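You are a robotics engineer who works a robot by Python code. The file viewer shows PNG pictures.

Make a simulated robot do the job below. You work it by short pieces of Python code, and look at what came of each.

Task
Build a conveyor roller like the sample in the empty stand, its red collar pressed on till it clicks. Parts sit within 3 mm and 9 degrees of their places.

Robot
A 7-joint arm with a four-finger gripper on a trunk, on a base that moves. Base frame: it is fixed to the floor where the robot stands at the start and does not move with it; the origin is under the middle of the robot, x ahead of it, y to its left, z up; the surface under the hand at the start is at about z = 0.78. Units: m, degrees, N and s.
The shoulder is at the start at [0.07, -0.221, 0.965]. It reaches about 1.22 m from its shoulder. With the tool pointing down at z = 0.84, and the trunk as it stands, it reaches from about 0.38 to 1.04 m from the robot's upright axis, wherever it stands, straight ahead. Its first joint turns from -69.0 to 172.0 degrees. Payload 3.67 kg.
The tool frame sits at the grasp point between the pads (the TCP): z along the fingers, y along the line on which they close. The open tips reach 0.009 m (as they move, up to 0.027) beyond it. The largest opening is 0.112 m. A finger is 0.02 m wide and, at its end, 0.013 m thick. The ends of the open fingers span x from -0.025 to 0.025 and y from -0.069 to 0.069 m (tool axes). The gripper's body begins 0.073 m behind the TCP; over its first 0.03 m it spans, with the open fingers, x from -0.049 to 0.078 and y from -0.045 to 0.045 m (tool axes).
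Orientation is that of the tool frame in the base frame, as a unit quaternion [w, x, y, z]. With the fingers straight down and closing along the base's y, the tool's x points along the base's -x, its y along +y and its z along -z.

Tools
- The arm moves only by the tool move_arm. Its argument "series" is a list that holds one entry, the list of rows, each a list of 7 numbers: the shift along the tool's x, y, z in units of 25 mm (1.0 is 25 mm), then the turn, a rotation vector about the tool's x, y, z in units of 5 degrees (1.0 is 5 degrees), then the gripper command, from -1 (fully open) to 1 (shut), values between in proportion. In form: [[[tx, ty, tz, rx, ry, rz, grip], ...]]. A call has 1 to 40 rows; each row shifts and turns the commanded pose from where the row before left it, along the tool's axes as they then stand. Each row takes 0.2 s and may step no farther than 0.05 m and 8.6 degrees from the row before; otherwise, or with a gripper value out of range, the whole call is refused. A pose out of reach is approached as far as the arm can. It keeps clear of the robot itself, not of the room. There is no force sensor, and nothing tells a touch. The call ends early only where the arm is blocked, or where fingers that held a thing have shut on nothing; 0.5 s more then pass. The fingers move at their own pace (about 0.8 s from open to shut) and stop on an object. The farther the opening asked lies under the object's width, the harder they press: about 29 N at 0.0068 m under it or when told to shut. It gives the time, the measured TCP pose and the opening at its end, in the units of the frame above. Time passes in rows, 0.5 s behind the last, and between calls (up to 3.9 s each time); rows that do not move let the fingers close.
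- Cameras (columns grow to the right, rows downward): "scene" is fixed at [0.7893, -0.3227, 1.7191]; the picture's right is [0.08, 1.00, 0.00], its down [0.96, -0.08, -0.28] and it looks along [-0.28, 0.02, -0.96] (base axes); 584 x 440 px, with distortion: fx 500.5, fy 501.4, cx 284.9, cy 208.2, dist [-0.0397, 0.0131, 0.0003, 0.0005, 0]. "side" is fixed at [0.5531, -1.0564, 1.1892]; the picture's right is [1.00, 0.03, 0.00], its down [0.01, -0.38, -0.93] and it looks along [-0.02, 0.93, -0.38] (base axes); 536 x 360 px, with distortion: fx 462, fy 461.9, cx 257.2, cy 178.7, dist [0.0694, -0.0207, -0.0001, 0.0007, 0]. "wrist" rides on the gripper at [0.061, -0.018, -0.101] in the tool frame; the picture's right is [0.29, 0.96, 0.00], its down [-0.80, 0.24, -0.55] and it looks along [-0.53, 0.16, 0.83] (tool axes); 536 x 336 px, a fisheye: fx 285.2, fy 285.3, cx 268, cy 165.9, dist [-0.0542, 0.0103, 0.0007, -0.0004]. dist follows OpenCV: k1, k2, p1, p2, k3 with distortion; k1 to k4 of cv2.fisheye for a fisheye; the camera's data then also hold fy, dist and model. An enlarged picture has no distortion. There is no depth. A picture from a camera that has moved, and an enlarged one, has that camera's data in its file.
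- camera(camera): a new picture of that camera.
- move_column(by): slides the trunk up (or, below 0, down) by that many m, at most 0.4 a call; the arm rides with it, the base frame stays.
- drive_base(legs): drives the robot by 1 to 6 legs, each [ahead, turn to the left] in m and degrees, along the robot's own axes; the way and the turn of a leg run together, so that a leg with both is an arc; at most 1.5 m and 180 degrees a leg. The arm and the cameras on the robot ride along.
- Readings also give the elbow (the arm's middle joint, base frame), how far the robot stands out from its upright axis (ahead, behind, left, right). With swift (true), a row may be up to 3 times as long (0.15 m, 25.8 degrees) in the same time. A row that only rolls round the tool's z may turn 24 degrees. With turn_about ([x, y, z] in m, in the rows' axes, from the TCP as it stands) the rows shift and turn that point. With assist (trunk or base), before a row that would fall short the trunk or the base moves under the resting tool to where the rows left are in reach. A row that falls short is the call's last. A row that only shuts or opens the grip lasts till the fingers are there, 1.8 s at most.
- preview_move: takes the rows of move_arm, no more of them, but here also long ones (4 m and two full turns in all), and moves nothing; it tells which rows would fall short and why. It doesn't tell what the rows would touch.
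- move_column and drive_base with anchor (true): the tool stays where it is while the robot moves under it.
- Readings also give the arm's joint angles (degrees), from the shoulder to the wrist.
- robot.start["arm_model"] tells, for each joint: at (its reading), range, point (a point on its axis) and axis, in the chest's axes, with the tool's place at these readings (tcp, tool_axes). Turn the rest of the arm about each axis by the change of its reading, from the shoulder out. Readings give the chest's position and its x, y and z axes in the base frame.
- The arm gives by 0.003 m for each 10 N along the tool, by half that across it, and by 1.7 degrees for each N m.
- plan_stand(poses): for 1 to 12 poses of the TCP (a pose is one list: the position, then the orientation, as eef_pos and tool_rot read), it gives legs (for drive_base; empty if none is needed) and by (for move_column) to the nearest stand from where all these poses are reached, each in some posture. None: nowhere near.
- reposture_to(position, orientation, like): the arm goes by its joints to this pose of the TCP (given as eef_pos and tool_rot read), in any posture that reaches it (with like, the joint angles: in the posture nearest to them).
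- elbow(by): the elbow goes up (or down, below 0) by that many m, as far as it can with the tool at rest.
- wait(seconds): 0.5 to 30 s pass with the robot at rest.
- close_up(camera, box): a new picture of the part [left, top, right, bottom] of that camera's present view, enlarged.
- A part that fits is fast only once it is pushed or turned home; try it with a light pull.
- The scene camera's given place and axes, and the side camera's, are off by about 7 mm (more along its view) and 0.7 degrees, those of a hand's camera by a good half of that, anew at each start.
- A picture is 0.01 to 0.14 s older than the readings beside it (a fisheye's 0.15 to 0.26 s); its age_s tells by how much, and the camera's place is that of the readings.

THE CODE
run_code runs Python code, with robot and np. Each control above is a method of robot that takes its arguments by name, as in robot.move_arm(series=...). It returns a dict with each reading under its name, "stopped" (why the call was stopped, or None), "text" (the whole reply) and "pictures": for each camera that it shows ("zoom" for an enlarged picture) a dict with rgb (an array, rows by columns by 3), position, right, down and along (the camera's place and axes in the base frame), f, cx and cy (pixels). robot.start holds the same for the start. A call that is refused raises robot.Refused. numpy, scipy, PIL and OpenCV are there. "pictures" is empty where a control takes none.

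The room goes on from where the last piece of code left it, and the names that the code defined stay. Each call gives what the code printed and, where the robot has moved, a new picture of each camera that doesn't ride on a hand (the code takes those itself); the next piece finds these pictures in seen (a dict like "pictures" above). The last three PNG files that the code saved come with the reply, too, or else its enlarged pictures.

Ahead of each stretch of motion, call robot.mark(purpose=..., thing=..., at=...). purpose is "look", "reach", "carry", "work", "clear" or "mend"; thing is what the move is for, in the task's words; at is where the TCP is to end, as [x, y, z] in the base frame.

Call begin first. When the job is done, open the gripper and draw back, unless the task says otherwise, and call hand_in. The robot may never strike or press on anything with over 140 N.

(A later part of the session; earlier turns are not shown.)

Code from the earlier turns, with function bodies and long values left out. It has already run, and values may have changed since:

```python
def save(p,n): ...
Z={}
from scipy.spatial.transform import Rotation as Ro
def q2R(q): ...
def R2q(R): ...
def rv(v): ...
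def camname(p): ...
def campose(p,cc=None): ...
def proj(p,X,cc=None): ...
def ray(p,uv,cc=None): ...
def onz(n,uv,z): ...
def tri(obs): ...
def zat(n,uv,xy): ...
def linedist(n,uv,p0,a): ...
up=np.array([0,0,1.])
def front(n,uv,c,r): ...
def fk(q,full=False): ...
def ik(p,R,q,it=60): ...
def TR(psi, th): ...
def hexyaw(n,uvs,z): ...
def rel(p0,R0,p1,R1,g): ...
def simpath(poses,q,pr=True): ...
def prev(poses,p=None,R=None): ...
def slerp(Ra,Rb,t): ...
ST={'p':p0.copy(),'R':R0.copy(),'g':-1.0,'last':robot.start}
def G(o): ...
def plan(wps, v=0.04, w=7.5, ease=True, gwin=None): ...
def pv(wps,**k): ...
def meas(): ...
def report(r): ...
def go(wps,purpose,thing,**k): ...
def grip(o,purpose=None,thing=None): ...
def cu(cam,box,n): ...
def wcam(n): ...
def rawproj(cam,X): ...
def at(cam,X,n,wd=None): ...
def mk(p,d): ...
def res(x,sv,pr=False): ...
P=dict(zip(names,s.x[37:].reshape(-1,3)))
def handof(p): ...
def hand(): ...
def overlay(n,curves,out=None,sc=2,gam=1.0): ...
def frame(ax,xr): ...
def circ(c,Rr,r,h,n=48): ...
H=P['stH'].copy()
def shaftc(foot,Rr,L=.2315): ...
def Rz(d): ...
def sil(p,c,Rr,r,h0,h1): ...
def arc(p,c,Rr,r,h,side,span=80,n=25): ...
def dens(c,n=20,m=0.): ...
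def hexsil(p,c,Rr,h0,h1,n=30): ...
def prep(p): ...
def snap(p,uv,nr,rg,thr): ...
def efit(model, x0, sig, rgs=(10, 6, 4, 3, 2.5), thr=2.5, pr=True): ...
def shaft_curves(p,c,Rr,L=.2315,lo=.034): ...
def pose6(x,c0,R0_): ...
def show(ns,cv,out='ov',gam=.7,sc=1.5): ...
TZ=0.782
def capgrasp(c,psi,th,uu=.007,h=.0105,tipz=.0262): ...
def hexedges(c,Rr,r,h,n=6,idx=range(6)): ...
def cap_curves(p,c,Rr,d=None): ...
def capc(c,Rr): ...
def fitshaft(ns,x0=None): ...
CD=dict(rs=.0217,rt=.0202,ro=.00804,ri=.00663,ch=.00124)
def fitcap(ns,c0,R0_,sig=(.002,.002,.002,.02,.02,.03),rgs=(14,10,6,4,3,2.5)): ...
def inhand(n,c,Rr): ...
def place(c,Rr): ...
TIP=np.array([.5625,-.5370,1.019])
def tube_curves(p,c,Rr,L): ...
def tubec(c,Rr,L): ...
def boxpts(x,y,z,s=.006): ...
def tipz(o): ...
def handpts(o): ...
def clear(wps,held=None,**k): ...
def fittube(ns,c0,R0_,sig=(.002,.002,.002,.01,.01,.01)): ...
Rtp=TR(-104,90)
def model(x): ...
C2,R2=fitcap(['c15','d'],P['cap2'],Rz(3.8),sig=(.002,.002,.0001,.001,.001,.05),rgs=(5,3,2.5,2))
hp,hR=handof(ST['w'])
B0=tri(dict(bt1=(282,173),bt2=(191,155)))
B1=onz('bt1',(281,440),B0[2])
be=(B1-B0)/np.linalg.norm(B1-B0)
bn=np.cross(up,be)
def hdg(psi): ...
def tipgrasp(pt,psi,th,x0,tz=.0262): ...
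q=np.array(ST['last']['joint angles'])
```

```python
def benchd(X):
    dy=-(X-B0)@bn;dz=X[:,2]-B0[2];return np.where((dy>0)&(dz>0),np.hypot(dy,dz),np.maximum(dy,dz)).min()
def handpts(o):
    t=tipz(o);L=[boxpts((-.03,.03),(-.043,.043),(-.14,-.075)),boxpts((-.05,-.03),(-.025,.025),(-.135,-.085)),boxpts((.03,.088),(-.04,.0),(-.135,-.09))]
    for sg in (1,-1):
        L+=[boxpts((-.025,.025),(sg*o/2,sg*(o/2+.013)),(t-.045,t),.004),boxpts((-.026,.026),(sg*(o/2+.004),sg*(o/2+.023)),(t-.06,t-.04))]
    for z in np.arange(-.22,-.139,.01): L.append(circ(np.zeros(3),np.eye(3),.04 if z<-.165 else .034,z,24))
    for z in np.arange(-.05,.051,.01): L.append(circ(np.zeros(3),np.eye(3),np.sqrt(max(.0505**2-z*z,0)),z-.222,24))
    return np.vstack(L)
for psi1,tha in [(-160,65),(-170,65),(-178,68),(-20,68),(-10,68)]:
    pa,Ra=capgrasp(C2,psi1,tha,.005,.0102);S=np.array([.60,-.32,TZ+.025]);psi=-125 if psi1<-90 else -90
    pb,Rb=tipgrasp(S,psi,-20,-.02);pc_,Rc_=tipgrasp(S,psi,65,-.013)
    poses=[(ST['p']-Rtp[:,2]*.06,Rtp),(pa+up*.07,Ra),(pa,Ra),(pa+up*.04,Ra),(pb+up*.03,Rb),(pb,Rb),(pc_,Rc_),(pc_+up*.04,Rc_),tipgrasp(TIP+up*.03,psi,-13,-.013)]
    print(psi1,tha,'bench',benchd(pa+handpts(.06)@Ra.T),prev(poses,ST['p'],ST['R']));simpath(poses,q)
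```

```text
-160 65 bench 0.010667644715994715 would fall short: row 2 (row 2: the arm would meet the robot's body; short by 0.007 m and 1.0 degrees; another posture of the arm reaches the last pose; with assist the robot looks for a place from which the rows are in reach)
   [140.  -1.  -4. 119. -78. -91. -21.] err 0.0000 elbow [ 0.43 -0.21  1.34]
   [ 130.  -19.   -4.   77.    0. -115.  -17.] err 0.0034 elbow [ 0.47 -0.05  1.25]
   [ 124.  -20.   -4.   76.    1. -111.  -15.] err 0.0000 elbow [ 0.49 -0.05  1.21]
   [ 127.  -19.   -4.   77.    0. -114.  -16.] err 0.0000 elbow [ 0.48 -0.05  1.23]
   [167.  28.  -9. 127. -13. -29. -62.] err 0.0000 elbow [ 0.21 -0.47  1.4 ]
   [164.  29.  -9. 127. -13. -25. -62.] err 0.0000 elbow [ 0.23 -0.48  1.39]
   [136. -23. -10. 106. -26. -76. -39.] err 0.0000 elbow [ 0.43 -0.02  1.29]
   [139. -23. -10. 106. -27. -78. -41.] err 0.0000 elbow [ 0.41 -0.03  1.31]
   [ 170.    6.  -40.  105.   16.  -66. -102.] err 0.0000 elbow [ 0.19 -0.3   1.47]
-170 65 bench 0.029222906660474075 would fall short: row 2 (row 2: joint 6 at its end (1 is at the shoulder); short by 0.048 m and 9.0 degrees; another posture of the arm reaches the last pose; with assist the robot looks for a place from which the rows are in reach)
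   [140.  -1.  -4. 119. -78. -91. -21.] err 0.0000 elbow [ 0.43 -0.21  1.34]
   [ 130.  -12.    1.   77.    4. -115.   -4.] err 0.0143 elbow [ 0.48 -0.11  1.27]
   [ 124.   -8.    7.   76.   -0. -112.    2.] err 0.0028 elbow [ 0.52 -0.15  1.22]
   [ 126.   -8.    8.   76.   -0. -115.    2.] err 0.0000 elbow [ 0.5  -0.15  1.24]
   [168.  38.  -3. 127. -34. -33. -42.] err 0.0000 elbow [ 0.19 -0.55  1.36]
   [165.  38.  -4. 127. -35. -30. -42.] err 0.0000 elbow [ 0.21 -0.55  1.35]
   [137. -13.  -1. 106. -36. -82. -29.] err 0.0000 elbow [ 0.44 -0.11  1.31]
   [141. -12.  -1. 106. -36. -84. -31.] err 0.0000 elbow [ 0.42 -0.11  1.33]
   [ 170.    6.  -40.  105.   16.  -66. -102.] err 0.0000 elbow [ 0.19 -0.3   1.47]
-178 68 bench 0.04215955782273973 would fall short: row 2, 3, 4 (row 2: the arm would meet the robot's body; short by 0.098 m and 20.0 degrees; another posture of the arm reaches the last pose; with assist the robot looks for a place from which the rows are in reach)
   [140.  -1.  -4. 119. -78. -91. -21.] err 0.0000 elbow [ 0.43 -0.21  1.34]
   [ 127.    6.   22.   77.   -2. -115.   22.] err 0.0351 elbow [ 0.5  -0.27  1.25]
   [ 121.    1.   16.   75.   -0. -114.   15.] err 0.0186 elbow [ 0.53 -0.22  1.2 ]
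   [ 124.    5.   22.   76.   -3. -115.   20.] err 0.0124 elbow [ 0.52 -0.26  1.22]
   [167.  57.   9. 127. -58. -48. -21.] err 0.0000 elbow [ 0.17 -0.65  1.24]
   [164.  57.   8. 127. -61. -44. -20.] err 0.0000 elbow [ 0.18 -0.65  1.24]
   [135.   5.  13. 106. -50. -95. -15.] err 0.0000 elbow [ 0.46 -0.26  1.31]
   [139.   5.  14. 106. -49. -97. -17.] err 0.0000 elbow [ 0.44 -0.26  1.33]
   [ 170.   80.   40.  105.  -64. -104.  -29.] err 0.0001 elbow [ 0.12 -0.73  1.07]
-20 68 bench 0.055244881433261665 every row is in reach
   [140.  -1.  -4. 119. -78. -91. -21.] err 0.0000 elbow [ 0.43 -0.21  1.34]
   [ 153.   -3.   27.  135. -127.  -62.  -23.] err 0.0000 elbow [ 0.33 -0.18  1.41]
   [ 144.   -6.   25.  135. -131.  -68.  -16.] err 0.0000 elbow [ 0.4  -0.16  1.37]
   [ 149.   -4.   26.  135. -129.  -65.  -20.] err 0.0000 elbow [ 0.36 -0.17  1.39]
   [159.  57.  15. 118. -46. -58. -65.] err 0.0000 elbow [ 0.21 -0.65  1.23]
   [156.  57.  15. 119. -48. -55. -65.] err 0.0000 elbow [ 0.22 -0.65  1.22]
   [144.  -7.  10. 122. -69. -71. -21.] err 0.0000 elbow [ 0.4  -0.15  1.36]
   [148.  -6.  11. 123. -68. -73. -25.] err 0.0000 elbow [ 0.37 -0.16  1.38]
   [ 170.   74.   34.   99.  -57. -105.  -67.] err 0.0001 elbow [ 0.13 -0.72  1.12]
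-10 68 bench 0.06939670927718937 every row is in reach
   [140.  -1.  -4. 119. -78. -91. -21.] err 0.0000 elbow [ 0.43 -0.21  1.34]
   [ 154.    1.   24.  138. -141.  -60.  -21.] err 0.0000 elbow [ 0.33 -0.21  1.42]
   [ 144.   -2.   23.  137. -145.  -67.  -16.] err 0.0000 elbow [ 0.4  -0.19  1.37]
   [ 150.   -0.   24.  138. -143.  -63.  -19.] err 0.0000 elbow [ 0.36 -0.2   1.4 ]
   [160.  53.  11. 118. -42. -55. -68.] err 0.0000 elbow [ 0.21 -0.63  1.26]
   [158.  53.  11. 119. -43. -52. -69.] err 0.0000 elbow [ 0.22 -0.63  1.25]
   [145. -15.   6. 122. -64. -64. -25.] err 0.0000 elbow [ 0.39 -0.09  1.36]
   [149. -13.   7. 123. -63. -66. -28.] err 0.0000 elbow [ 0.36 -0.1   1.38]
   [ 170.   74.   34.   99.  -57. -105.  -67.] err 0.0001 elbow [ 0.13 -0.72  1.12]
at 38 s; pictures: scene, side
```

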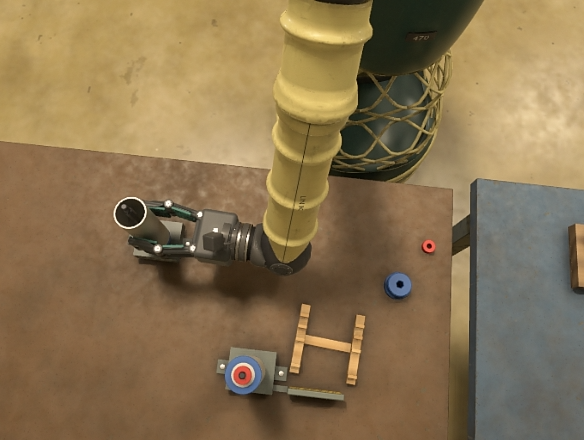

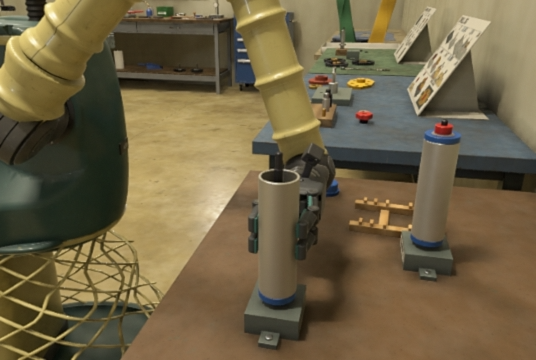

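```python
OB={'sample':(np.array([.8061,-.3818]),.025,1.02),'pin':(H[:2],.007,1.02),'tube':(H[:2],.025,.99),'collar':(P['col'][:2],.012,.795),'bar1':(np.array([.708,-.278]),.011,.797),'bar2':(np.array([.735,-.182]),.011,.797)}
def clear(wps,held=None,**k):
    rows,path=plan(wps,**k);out={}
    pth=[(ST['p'],ST['R'])]+path
    def put(n,d,i):
        if d<out.get(n,(9,))[0]: out[n]=(round(float(d),4),i)
    for i,row in enumerate(rows):
      for t in (.5,1):
        p=pth[i][0]*(1-t)+pth[i+1][0]*t;R=slerp(pth[i][1],pth[i+1][1],t)
        for nm,pts in (('hand',handpts(max(.056*(1-row[6]),ST['last']['opening'] if row[6]>.99 else 0))),('held',held)):
            if pts is None: continue
            X=p+pts@R.T
            for n,(c_,r_,zt) in OB.items():
                dr=np.linalg.norm(X[:,:2]-c_,axis=1)-r_;dz=X[:,2]-zt;put(nm+'-'+n,np.where((dr>0)&(dz>0),np.hypot(dr,dz),np.maximum(dr,dz)).min(),i)
            put(nm+'-table',X[:,2].min()-TZ,i);put(nm+'-bench',benchd(X),i)
    print(len(rows),{k:v for k,v in out.items() if v[0]<.08});return out
pa,Ra=capgrasp(C2,-20,70,.006,.0102);pa=pa+np.array([.0008,.0005,-.0003])
grip(.064,'clear','tube')
wps=[(ST['p']-Rtp[:,2]*.05+up*.003,Rtp),(pa+np.array([-.02,-.025,.055]),TR(-27,72),.062),(pa+up*.022,Ra,.062)];VV=[.025,.04,.018]
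o=clear(wps,v=VV)
if o['hand-bench'][0]>.03 and o['hand-collar'][0]>.01:
  r=go(wps,'reach','upper blue cap',v=VV)
  if r:
    hp,hR=hand();at('wrist',C2,'w16a',130);at('side',C2+up*.02,'s16');at('scene',C2+up*.03,'c16')
    i0=np.zeros(3);c,Rr=fitcap(['w16a'],C2,R2,sig=(.002,.002,.002,.003,.003,.03),rgs=(20,14,10,6,4,3));show(['w16a'],capc(c,Rr),'ov1',sc=1)
```

```text
stopped None t 38.5 pos [ 0.5657 -0.5244  0.9034] meas-cmd mm [-0.7 -1.1 -1.5] deg [-0.11  0.01 -0.14] open 0.0641 q [140.2, 1.9, -9.4, 120.6, -83.3, -87.7, -20.2] chest [0.0, 0.0005, 0.966]
21 {'hand-pin': (0.0241, 0), 'hand-tube': (0.0061, 0), 'hand-collar': (0.0362, 20), 'hand-bar1': (0.0793, 2), 'hand-bar2': (0.0654, 20), 'hand-table': (0.0331, 20), 'hand-bench': (0.0574, 20)}
stopped None t 43.2 pos [ 0.6725 -0.1005  0.845 ] meas-cmd mm [ 0.4  0.  -1.7] deg [ 0.02  0.19 -0.27] open 0.0609 q [147.0, -7.0, 24.8, 134.9, -130.5, -67.2, -15.3] chest [0.0, 0.0004, 0.9662]
hand-cmd mm [-0.4  0.3 -1.1] deg [ 0.11  0.14 -0.13] | hand-meas in tool [ 0.3  0.  -1.1]
pts [(167, 171, 0.21)] sd [0.0001 0.     0.0001 0.0019 0.0018 0.0122]
d mm [ 0.1225  0.2225 -3.0045] deg [ 0.0338 -0.0311  0.1904]
at 43 s; pictures: scene, side, s16.png, c16.png, ov1.png
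```

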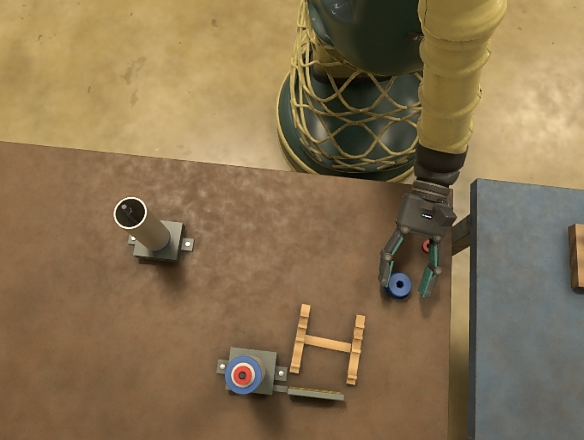

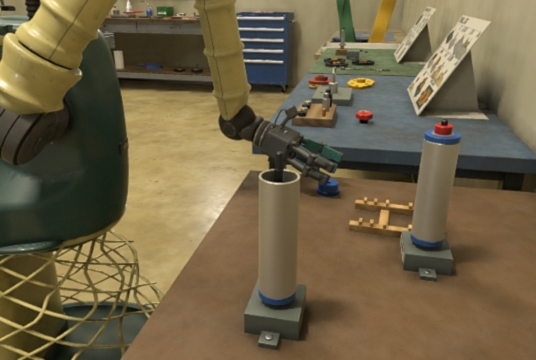

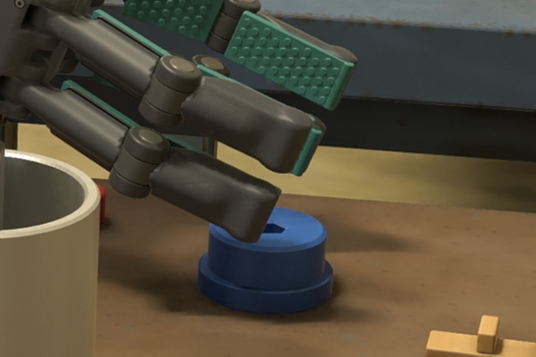

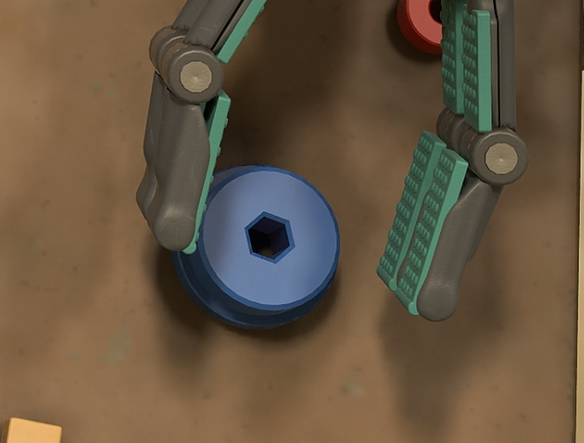

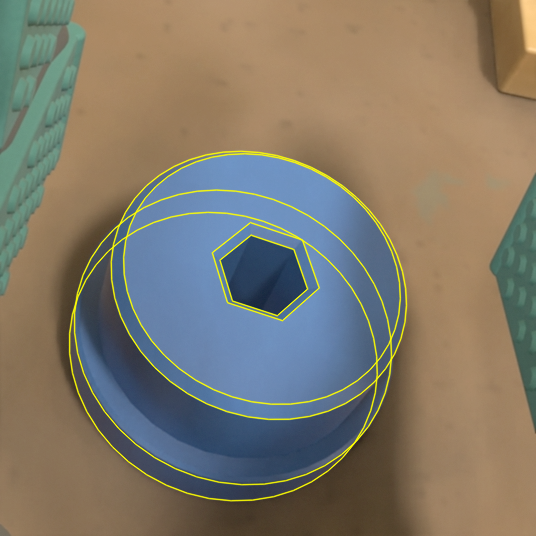

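```python
for o in [dict(c16=(196,76),s16=(179,63)),dict(c16=(413,314),s16=(355,63))]: print((ST['R'].T@(tri(o)-ST['p'])*1e3).round(1), tipz(.061))
go([(pa-up*.001,Ra,.056)],'reach','upper blue cap',v=.01,ease=False)
grip(0);hp,hR=hand();at('wrist',C2,'w17a',140);at('side',C2+up*.01,'s17');at('scene',C2+up*.02,'c17')
c,Rr=fitcap(['w17a'],C2-up*.002,R2,rgs=(20,14,10,6,4,3));show(['w17a'],capc(c,Rr),'ov1',sc=1)
ct,Rt=inhand('w17a',c,Rr);print(ct,Rt[:,2],'corners in cap frame',[(hdg(-20)@(hp+hR@np.array([x_,0,.0262])-c),(hp+hR@np.array([x_,0,.0262])-c)[2]+.025) for x_ in (-.025,.025)])
```

```text
[ 27.9  44.4 -26.5] 0.024027329179203846
[ 27.4 -31.3  23.5] 0.024027329179203846
stopped None t 44.7 pos [ 0.6708 -0.1002  0.8229] meas-cmd mm [-1.3  0.3 -0.8] deg [ 0.09  0.09 -0.19] open 0.0546 q [144.1, -7.8, 24.3, 134.6, -131.6, -69.1, -13.4] chest [0.0002, 0.0005, 0.9663]
stopped None t 45.8 pos [ 0.6712 -0.1007  0.8232] meas-cmd mm [-0.9 -0.2 -0.5] deg [ 0.12  0.08 -0.04] open 0.0426 q [144.2, -7.7, 24.2, 134.6, -131.7, -69.0, -13.4] chest [0.0001, 0.0005, 0.9663]
hand-cmd mm [-0.2 -0.4 -0. ] deg [ 0.07  0.21 -0.13] | hand-meas in tool [ 0.7 -0.   0.4]
pts [(164, 171, 0.2)] sd [0.0001 0.     0.0001 0.003  0.0021 0.012 ]
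d mm [0.8048 0.2321 0.5958] deg [0.0451 0.0184 0.1058]
[-0.0131 -0.0002  0.0158] [ 0.9386  0.001  -0.3451] corners in cap frame [(np.float64(0.005671365978157588), np.float64(0.010225496563254423)), (np.float64(0.02295370294090165), np.float64(0.057143722784065855))]
at 46 s; pictures: scene, side, s17.png, c17.png, ov1.png
```

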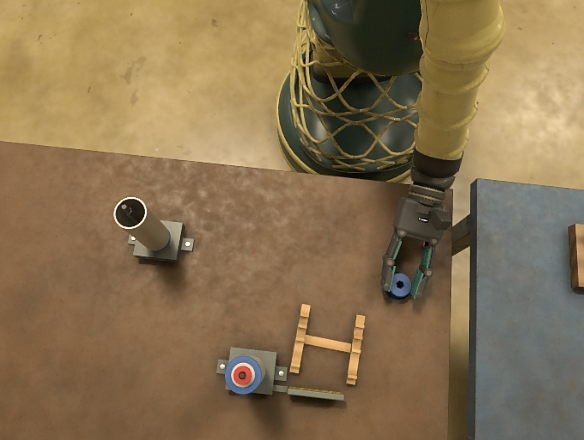

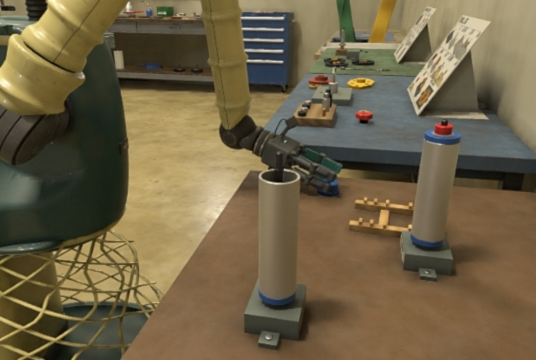

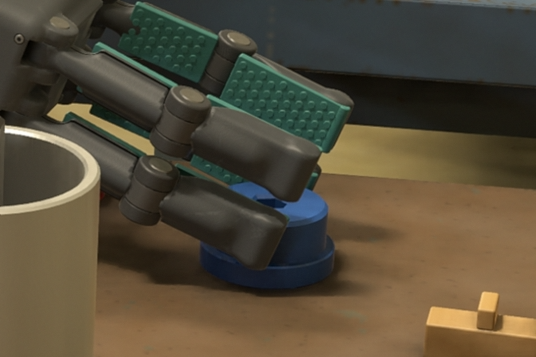

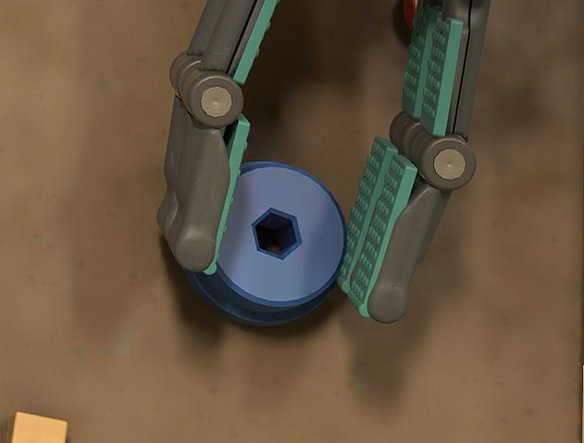

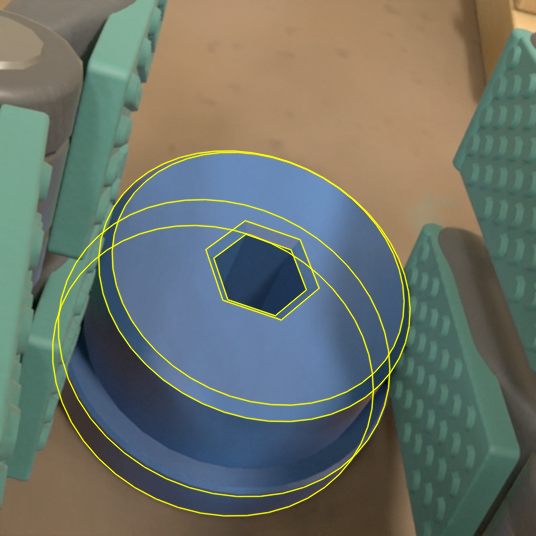

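```python
held=np.vstack([circ(ct,Rt,.025,-.025,24),circ(ct,Rt,.025,-.017,24),circ(ct,Rt,.0217,0,24)])
PSI=-80;Rb=TR(PSI,-19.8);ft=ct-Rt[:,2]*.021;S=np.array([.61,-.26,.806]);pb=S-Rb@ft;pg=ST['p'].copy()
wps=[(pg+up*.02,slerp(Ra,Rb,.02)),((pg+pb)/2+up*.04,slerp(Ra,Rb,.5)),(pb+up*.012,Rb),(pb,Rb)];VV=[.018,.04,.04,.006]
o=clear(wps,held,v=VV)
r=go(wps,'carry','upper blue cap',v=VV)
if r:
    hp,hR=hand();cc_=hp+hR@ct;at('wrist',cc_,'w18a',140);at('side',S,'s18');at('scene',S,'c18')
    c,Rr=fitcap(['w18a'],cc_,hR@Rt);print(c,Rr[:,2])
```

```text
22 {'hand-collar': (0.0199, 0), 'hand-bar1': (0.0391, 14), 'hand-bar2': (0.0593, 0), 'hand-table': (0.0018, 21), 'hand-bench': (0.0516, 0), 'held-collar': (0.0585, 1), 'held-bar1': (0.0625, 21), 'held-bar2': (0.0547, 6), 'held-table': (-0.0009, 21)}
stopped None t 50.5 pos [ 0.617  -0.2991  0.8154] meas-cmd mm [ 0.5 -1.  -1.1] deg [ 0.13  0.1  -0.1 ] open 0.0426 q [148.5, 51.7, 21.5, 117.5, -44.8, -54.7, -71.8] chest [0.0003, -0.0004, 0.9655]
hand-cmd mm [-0.2 -0.1 -0.3] deg [ 0.19  0.12 -0.1 ] | hand-meas in tool [-1.3  0.6 -0.5]
pts [(147, 171, 0.24)] sd [0.     0.0001 0.0001 0.0027 0.0119 0.0027]
d mm [-0.0216 -0.0744 -0.0715] deg [-0.0305  0.1903  0.1752]
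[ 0.6134 -0.2808  0.8059] [ 0.174  -0.9847  0.0031]
at 51 s; pictures: scene, side, w18a.png, s18.png, c18.png
```

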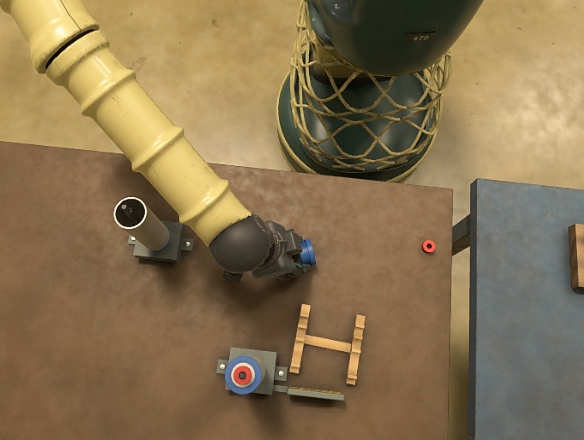

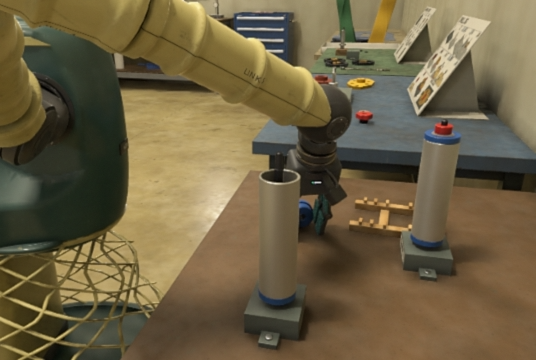

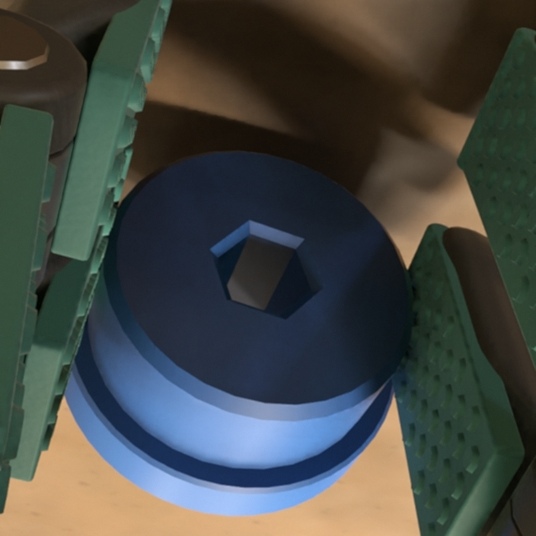

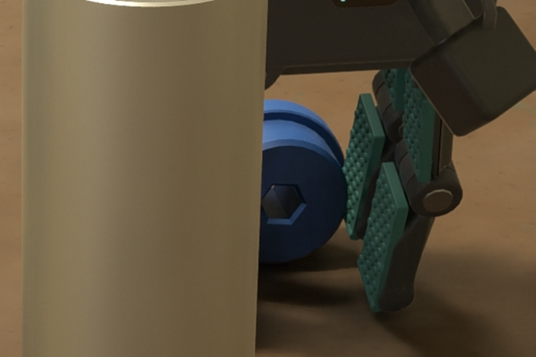

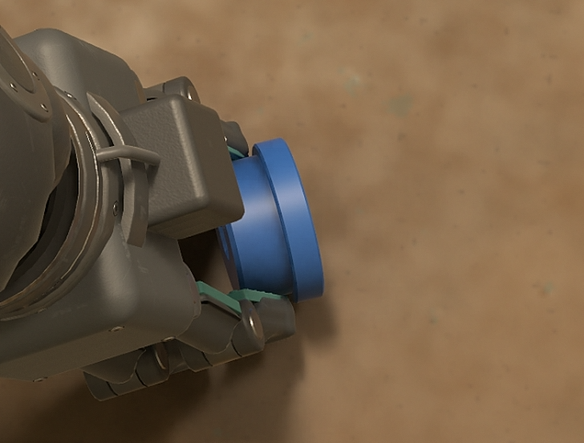

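```python
zc=zat('s18',(283,203),c[:2]);print(zc)
if zc<.8085:
    grip(.058,'clear','upper blue cap')
    hp,hR=hand();at('wrist',c,'w19a',150);at('side',S,'s19');at('scene',S,'c19')
```

```text
0.8075596541577552
stopped None t 51.1 pos [ 0.6151 -0.2978  0.8153] meas-cmd mm [-1.4  0.3 -1.2] deg [ 0.13  0.1  -0.1 ] open 0.0581 q [148.5, 51.7, 21.4, 117.6, -44.9, -54.6, -71.7] chest [0.0003, -0.0004, 0.9654]
hand-cmd mm [-0.7  0.3  0.3] deg [ 0.28  0.11 -0.15] | hand-meas in tool [-0.4 -0.6 -1.5]
at 51 s; pictures: scene, side, w19a.png, s19.png, c19.png
```

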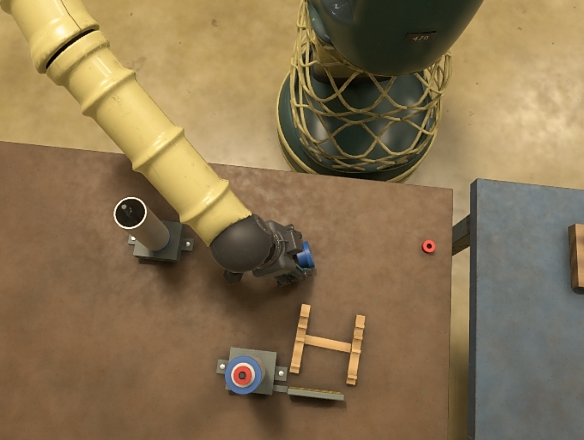

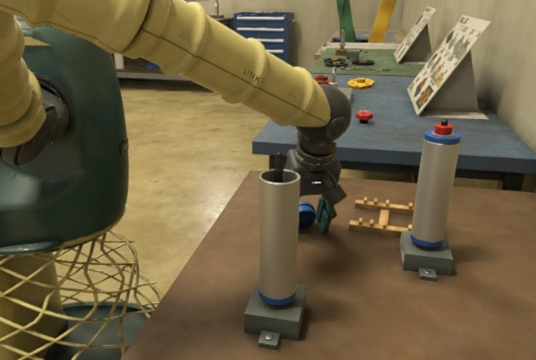

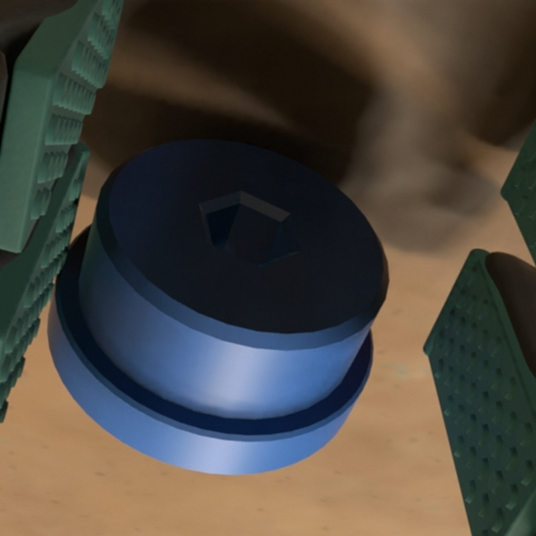

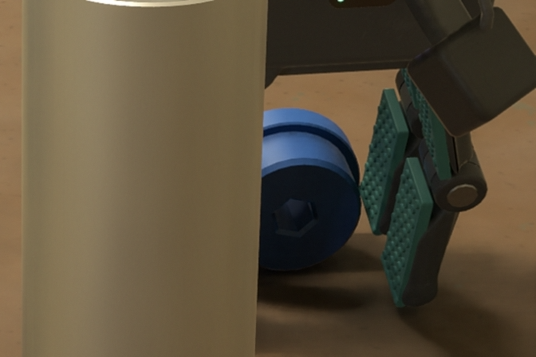

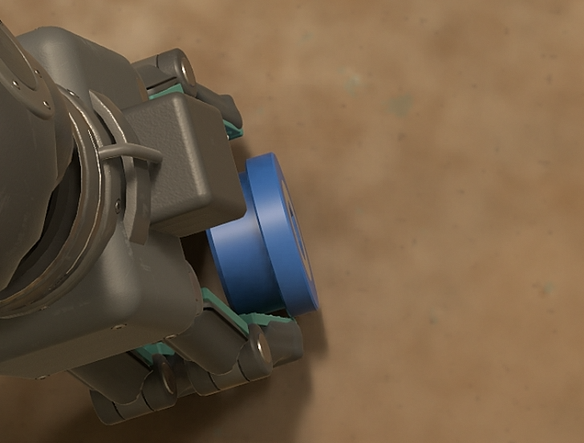

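```python
at('wrist',c,'w20a',150);at('scene',S,'c20')
print(abs(Z['w20a']['rgb'].astype(float)-Z['w19a']['rgb']).mean())
c18,R18=c.copy(),Rr.copy()
Rg=Rz(-1.8)@rv(np.cross(up,hdg(PSI))*np.radians(11.3))@R18@Rz(-9)
cg=tri(dict(w19a=(251,229),s19=(294,216)));print(cg,Rg[:,2])
c,Rr=fitcap(['w20a'],cg,Rg,sig=(.003,.003,.003,.06,.06,.06),rgs=(20,14,10,6,4,3,2.5));print(c,Rr[:,2],np.degrees(np.arctan2(Rr[1,2],Rr[0,2])),np.degrees(np.arcsin(Rr[2,2])))
show(['w20a','c20'],capc(c,Rr),'ov1',sc=1.3,gam=.5)
```

```text
6.160549862627163
[ 0.6171 -0.2825  0.8031] [ 0.1403 -0.9711 -0.1929]
pts [(136, 171, 0.2)] sd [0.     0.0001 0.0001 0.0038 0.0209 0.0045]
d mm [ 0.3729 -0.3998 -0.0018] deg [-1.9759 -0.8543  1.5695]
[ 0.6175 -0.2829  0.8031] [ 0.1695 -0.9729 -0.1571] -80.11728858446534 -9.037329161598967
at 51 s; pictures: w20a.png, c20.png, ov1.png
```

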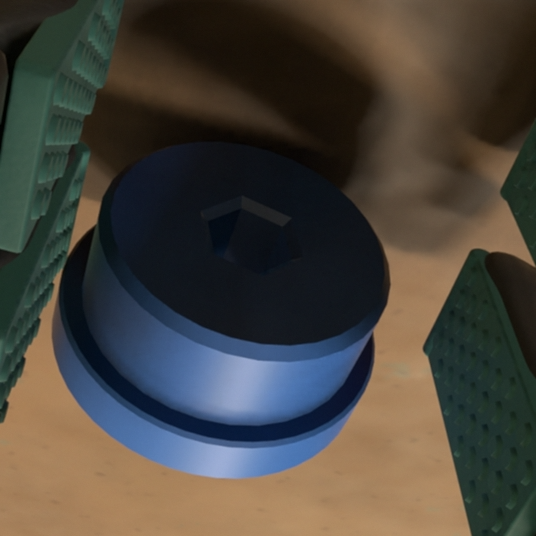

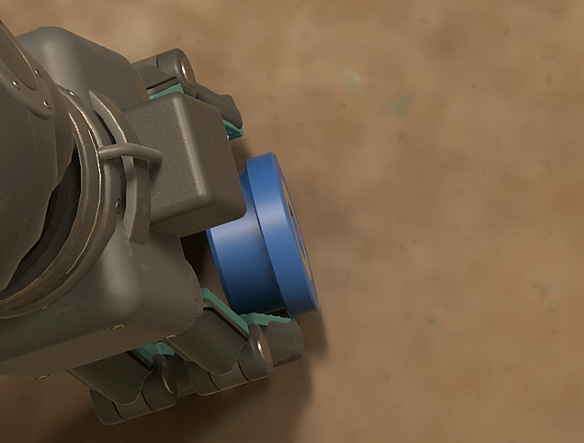

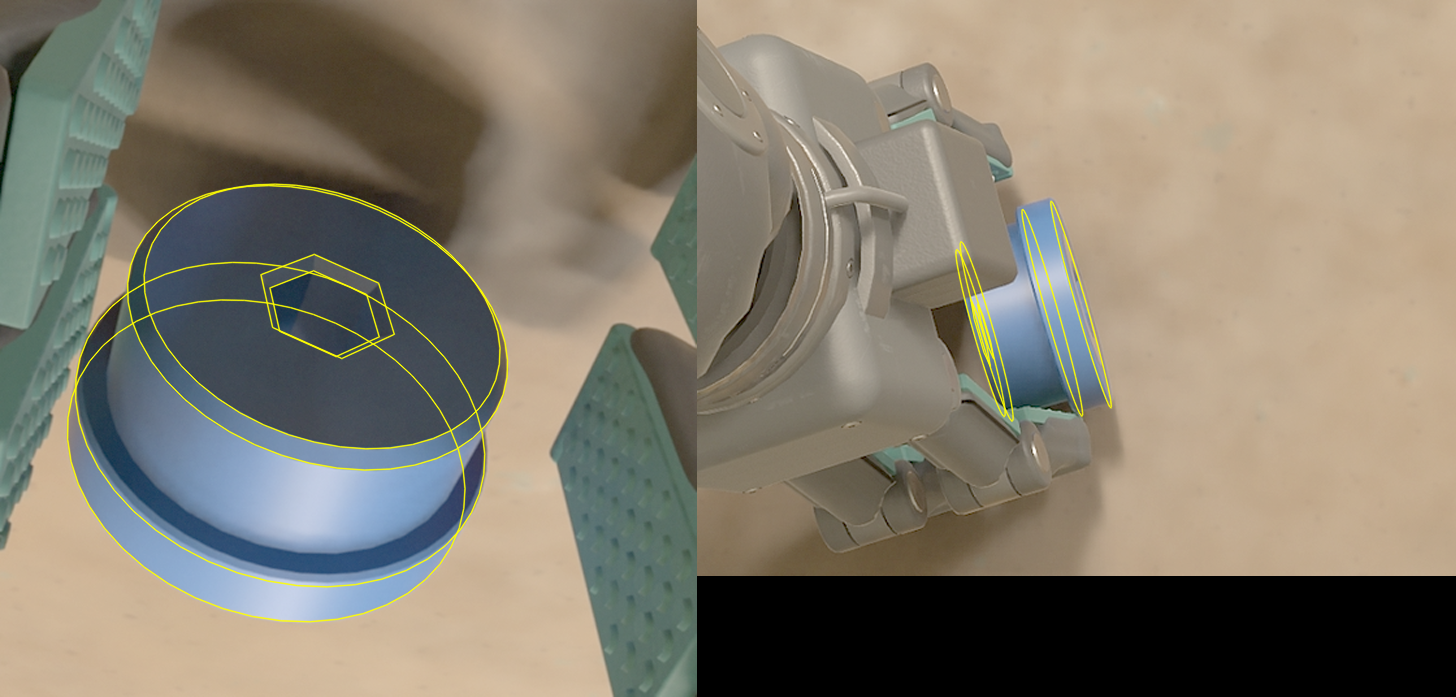

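```python
Fp=c-Rr[:,2]*.016;TZ50=.0256
def elb(): print('elbow',ST['last']['elbow'])
p1,R1=tipgrasp(Fp+up*.010,PSI,-8,-.019,.024);p2,R2_=tipgrasp(Fp+up*.014-hdg(PSI)*.008,PSI,30,-.016,.024);p3,R3=tipgrasp(Fp,PSI-.5,70,-.014,TZ50)
wps=[(p1,R1,.068),(p2,R2_),(p3-R3[:,2]*.012,R3,.066)];clear(wps)
r=go(wps,'reach','upper blue cap')
if r:
    hp,hR=hand();elb();at('wrist',Fp,'w21a',150);at('side',Fp,'s21');at('scene',Fp,'c21')
```

```text
13 {'hand-collar': (0.0559, 12), 'hand-bar1': (0.0345, 1), 'hand-bar2': (0.0681, 12), 'hand-table': (0.0078, 0), 'hand-bench': (0.0401, 12)}
stopped None t 54.4 pos [ 0.6098 -0.2366  0.8298] meas-cmd mm [ 0.   0.7 -1.8] deg [-0.06  0.01 -0.  ] open 0.0666 q [143.2, -12.0, 16.8, 122.9, -73.4, -75.4, -18.7] chest [0.0001, -0.0001, 0.9658]
hand-cmd mm [ 0.8  0.  -0.1] deg [-0.12  0.05  0.02] | hand-meas in tool [ 1.9 -0.6  0.1]
elbow [0.403, -0.1053, 1.3464]
at 54 s; pictures: scene, side, w21a.png, s21.png, c21.png
```

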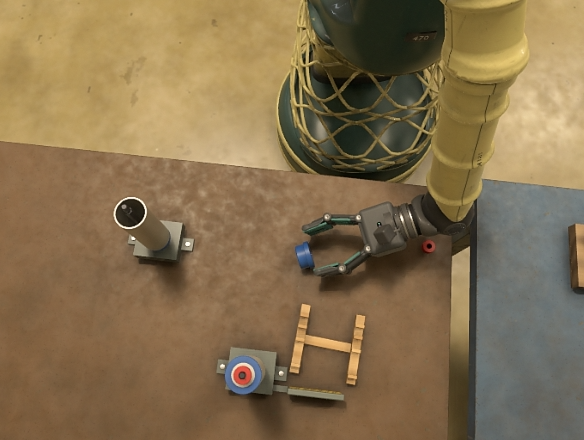

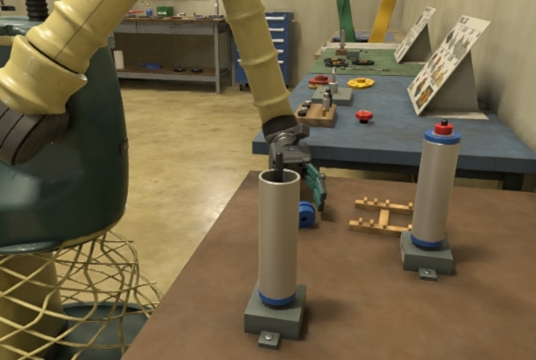

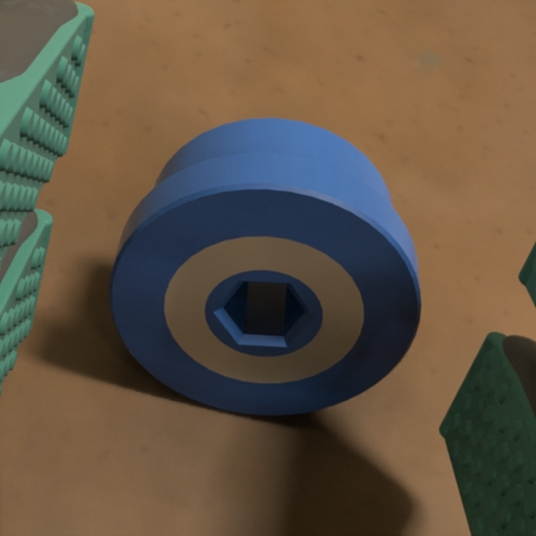

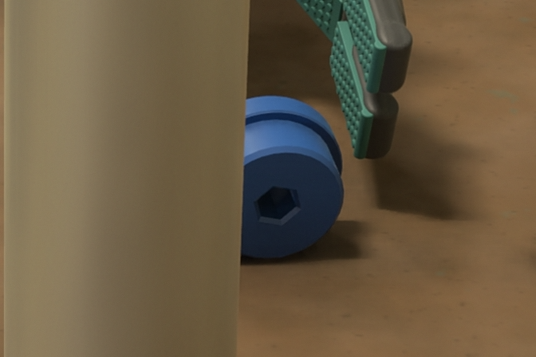

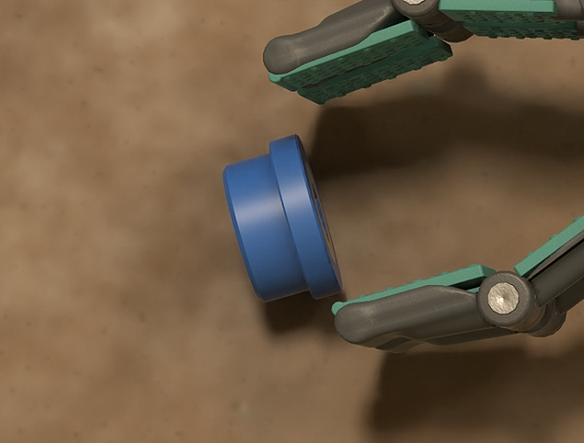

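```python
FD=dict(r1=.016,r2=.0094,ro=.00804,ri=.00663,ch=.00124)
def capF_curves(p,c,Rr,d=None):
    d=d or FD
    return [circ(c,Rr,d['r1'],-.025,40),circ(c,Rr,d['r2'],-.025,30),arc(p,c,Rr,.025,-.0244,-1,80),arc(p,c,Rr,CD['rs'],-.0015,1,55)]+hexedges(c,Rr,d['ro'],-.025)+hexedges(c,Rr,d['ri'],-.025+d['ch'])
def capFc(c,Rr): return [circ(c,Rr,FD['r1'],-.025),circ(c,Rr,FD['r2'],-.025),circ(c,Rr,.025,-.0244),circ(c,Rr,CD['rs'],-.0015),circ(c,Rr,FD['ro'],-.025,6)]
def model(x):
    cc,RR=pose6(x,c,Rr);p=Z['c21'];q=Z['s21']
    return [(p,[arc(p,cc,RR,CD['rt'],0,1,70),arc(p,cc,RR,.025,-.0244,-1,70),arc(p,cc,RR,.025,-.0175,1,70)]+[dens(k,8) for k in sil(p,cc,RR,.025,-.023,-.019)+sil(p,cc,RR,.0217,-.014,-.003)]),(q,[circ(cc,RR,CD['rt'],0)]+hexedges(cc,RR,CD['ro'],0))]
x=efit(model,np.zeros(6),[.002]*3+[.05]*3);cf,Rf_=pose6(x,c,Rr);print(cf,np.degrees(np.arctan2(Rf_[1,2],Rf_[0,2])),np.degrees(np.arcsin(Rf_[2,2])))
def model(x):
    cc,RR=pose6(x,cf,Rf_);return [(Z['w21a'],capF_curves(Z['w21a'],cc,RR,dict(zip(FD,x[6:]))))]
x=efit(model,np.r_[np.zeros(6),list(FD.values())],[.002]*3+[.02,.05,.02]+[.0002]*5,rgs=(12,10,6,4,3,2.5),thr=1.5);cw,Rw=pose6(x,cf,Rf_);print(x*1e3,np.degrees(np.arctan2(Rw[1,2],Rw[0,2])),np.degrees(np.arcsin(Rw[2,2])));FD=dict(zip(FD,x[6:]))
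e,Re=inhand('w21a',cw-Rw[:,2]*.016,Rw);print(e,Re[:,2], 'fixed:',ST['R'].T@(cf-Rf_[:,2]*.016-ST['p']))
show(['w21a','c21'],capFc(cw,Rw),'ov1',sc=1.3)
```

```text
pts [(88, 107, 0.39), (69, 85, 0.45)] sd [0.0001 0.0001 0.0001 0.0063 0.0271 0.0056]
[ 0.6169 -0.2843  0.8044] -80.72533581499964 -8.973806061945089
pts [(191, 194, 0.13)] sd [0.0001 0.0001 0.0001 0.0035 0.0147 0.0037 0.     0.     0.     0.     0.0001]
[  0.5593   1.0653  -1.7109  -5.4142 -28.4985   6.2936  16.0043   9.4468   8.0651   6.6733   1.3404] -80.12662869170619 -8.396303594124666
[-0.0145  0.0008  0.0379] [ 0.1993 -0.0063  0.9799] fixed: [-0.0124  0.0006  0.0383]
at 54 s; pictures: ov1.png
```

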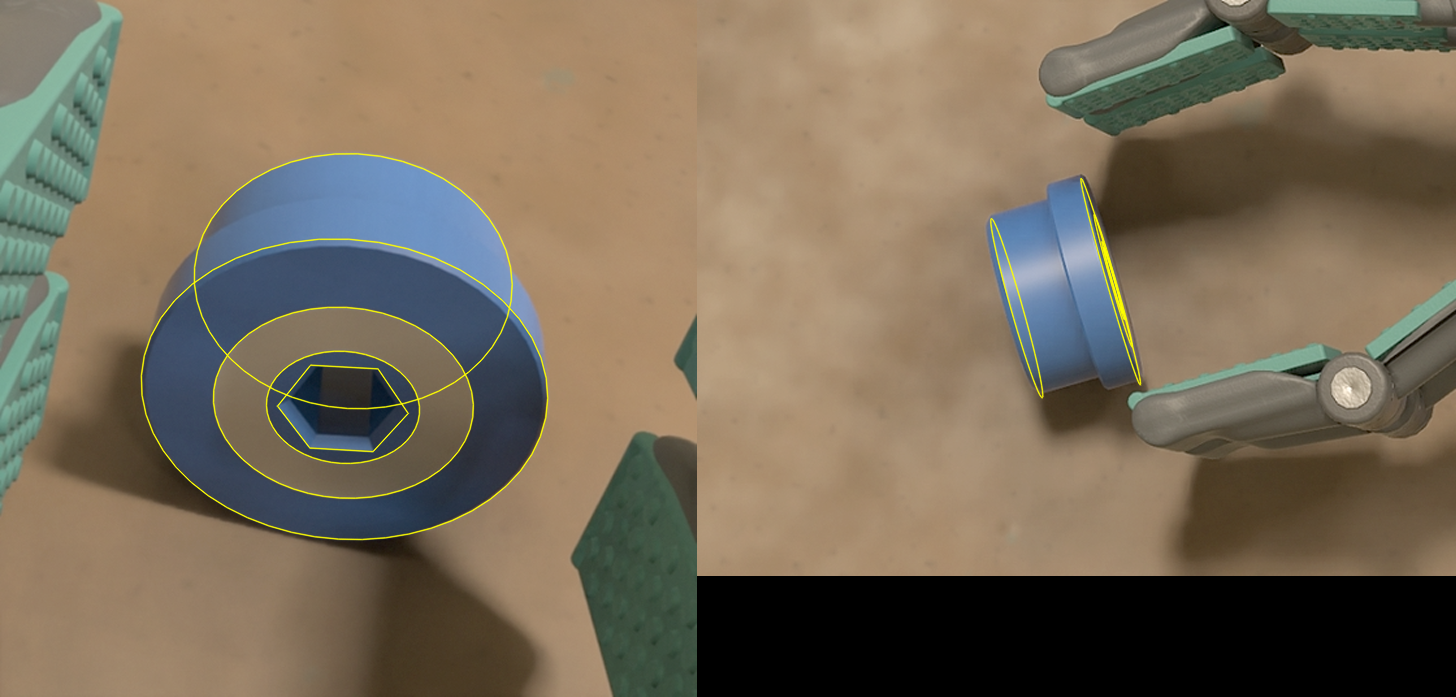

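```python
def fitcapF(ns,c0,R0_,sig=(.002,.002,.002,.03,.03,.03),rgs=(14,10,6,4,3,2.5,2.5)):
    def model(x):
        c,Rr=pose6(x,c0,R0_);return [(Z[n],capF_curves(Z[n],c,Rr)) for n in ns]
    x=efit(model,np.zeros(6),sig,rgs=rgs,thr=1.5);print('d mm',x[:3]*1e3,'deg',np.degrees(x[3:]));return pose6(x,c0,R0_)
go([(ST['p']+R3@np.array([0,.0007,.0127]),R3,.06)],'reach','upper blue cap',v=.007,ease=False)
grip(0);hp,hR=hand();at('wrist',Fp,'w22a',150);at('scene',Fp,'c22')
c,Rr=fitcapF(['w22a'],cw,Rw);ct,Rt=inhand('w22a',c,Rr);print(ct,Rt);show(['w22a'],capFc(c,Rr),'ov1',sc=1)
q=np.array(ST['last']['joint angles'])
for k in range(6):
    Rd=Rz(19+60*k)@np.diag([1,-1,-1.]);pp,Rp=place(TIP+up*.006,Rd);psi=np.degrees(np.arctan2(Rp[1,0],Rp[0,0]))
    if -190<psi<-40:
        poses=[(ST['p']+up*.02,R3),(pp+up*.015+(ST['p']-pp)*[.2,.2,0],slerp(R3,Rp,.85)),(pp,Rp),(pp-up*.05,Rp)]
        print(k,psi,prev(poses,ST['p'],ST['R']));simpath(poses,q)
```

```text
stopped None t 55.2 pos [ 0.6099 -0.2488  0.8264] meas-cmd mm [-1.1  0.3 -0.9] deg [-0.06  0.01 -0.  ] open 0.0603 q [142.1, -9.6, 16.7, 123.3, -75.8, -76.7, -17.6] chest [0.0003, -0.0002, 0.9658]
stopped None t 56.2 pos [ 0.6101 -0.2485  0.8262] meas-cmd mm [-0.9  0.6 -1.1] deg [-0.14  0.07 -0.05] open 0.0483 q [142.0, -9.6, 16.7, 123.2, -75.7, -76.7, -17.7] chest [0.0002, -0.0, 0.9658]
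hand-cmd mm [-0.4  0.8 -0. ] deg [-0.1   0.07 -0.01] | hand-meas in tool [ 1.  -0.6 -0.4]
pts [(187, 194, 0.11)] sd [0.0001 0.0001 0.0001 0.003  0.0138 0.0034]
d mm [-0.9634  0.6809 -0.0182] deg [ 0.6489  0.2637 -0.3138]
[-0.0113 -0.0002  0.041 ] [[-0.9498  0.2502  0.1879]
 [-0.2549 -0.967  -0.0011]
 [ 0.1815 -0.049   0.9822]]
0 -146.24209707289177 every row is in reach
   [144.  -9.  17. 123. -75. -77. -20.] err 0.0000 elbow [ 0.4  -0.13  1.36]
   [ 170.   67.   35.  110.  -66. -102.  -11.] err 0.0000 elbow [ 0.14 -0.69  1.18]
   [ 170.   81.   41.  108.  -69. -105.   -7.] err 0.0000 elbow [ 0.11 -0.73  1.06]
   [ 169.   85.   39.  112.  -73. -103.   -6.] err 0.0000 elbow [ 0.11 -0.74  1.03]
1 -86.24209707289177 every row is in reach
   [144.  -9.  17. 123. -75. -77. -20.] err 0.0000 elbow [ 0.4  -0.13  1.36]
   [ 170.   64.   31.  106.  -61. -100.  -67.] err 0.0000 elbow [ 0.14 -0.68  1.2 ]
   [ 170.   74.   32.  100.  -59. -105.  -71.] err 0.0001 elbow [ 0.13 -0.72  1.12]
   [ 169.   77.   31.  103.  -62. -102.  -71.] err 0.0000 elbow [ 0.12 -0.73  1.09]
at 56 s; pictures: scene, side, w22a.png, c22.png, ov1.png
```

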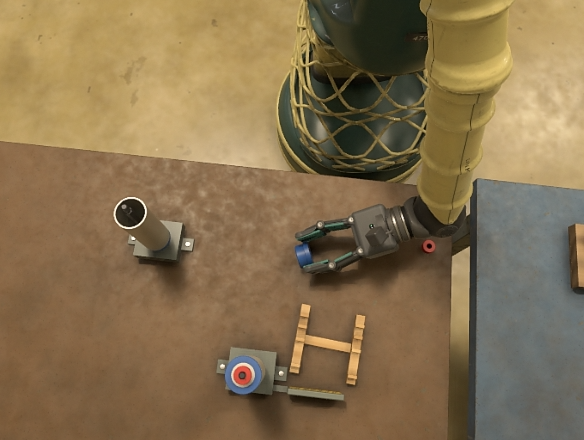

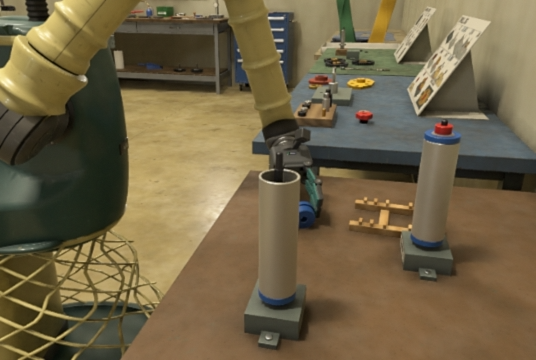

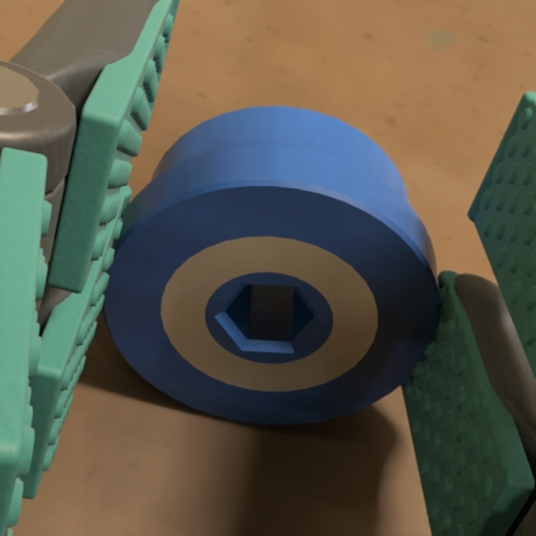

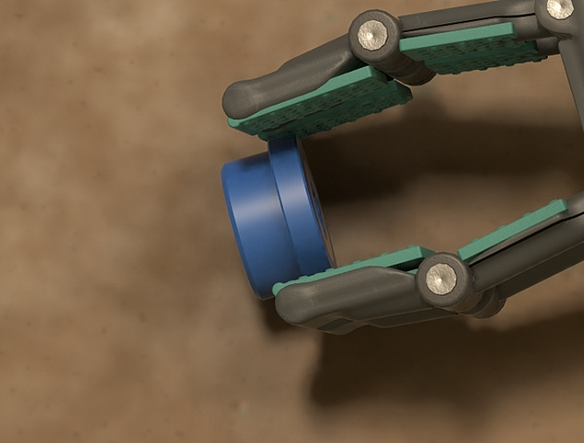

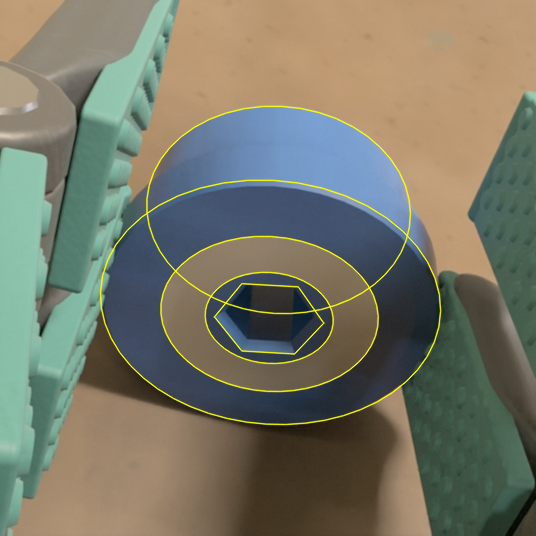

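```python
held=np.vstack([circ(ct,Rt,.025,-.025,24),circ(ct,Rt,.025,-.017,24),circ(ct,Rt,.0217,0,24),circ(ct,Rt,.01,0,24)])
Rd=Rz(79)@np.diag([1,-1,-1.]);pp,Rp=place(TIP+up*.005+np.array([.0005,.0003,0]),Rd);pg=ST['p'].copy()
wps=[(pg+up*.02,slerp(R3,Rp,.03)),(pp+up*.008+(pg-pp)*[.22,.22,0],slerp(R3,Rp,.9)),(pp+up*.005+(pg-pp)*[.04,.04,0],Rp),(pp,Rp)];VV=[.018,.04,.03,.01]
o=clear(wps,held,v=VV)
r=go(wps,'carry','upper blue cap',v=VV)
if r:
    hp,hR=hand();elb();cc_=hp+hR@ct;at('wrist',cc_+up*.015,'w23a',150);at('wrist',TIP-up*.03,'w23b',130);at('side',TIP,'s23');at('scene',TIP,'c23')
    c,Rr=fitcapF(['w23a'],cc_,hR@Rt);print(c-TIP,np.degrees(Ro.from_matrix(Rr@Rd.T).as_rotvec()))
```

```text
17 {'hand-pin': (0.0222, 13), 'hand-tube': (0.046, 16), 'hand-collar': (0.0655, 0), 'hand-bar1': (0.0497, 0), 'hand-bar2': (0.0782, 0), 'hand-table': (0.0164, 0), 'hand-bench': (0.0496, 0), 'held-pin': (0.0046, 16), 'held-tube': (0.034, 16), 'held-bar1': (0.0593, 0), 'held-table': (0.002, 0)}
stopped None t 60.9 pos [ 0.5645 -0.559   1.0591] meas-cmd mm [ 0.4 -3.5 -3. ] deg [-0.11 -0.24 -0.21] open 0.0483 q [157.2, 77.8, 49.3, 100.5, -62.4, -109.1, -68.4] chest [-0.0004, -0.0023, 0.9647]
hand-cmd mm [-0.5 -4.1 -1. ] deg [-0.08 -0.34 -0.05] | hand-meas in tool [ 0.1  0.9 -2.1]
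elbow [0.1427, -0.7244, 1.0821]
pts [(194, 194, 0.15)] sd [0.0001 0.0001 0.0001 0.002  0.0026 0.0134]
d mm [ 0.0073 -0.064   0.0753] deg [-0.0347 -0.0226  0.0293]
[ 0.0003 -0.0039  0.004 ] [-0.1173 -0.3637 -0.0183]
at 61 s; pictures: scene, side, w23b.png, s23.png, c23.png
```

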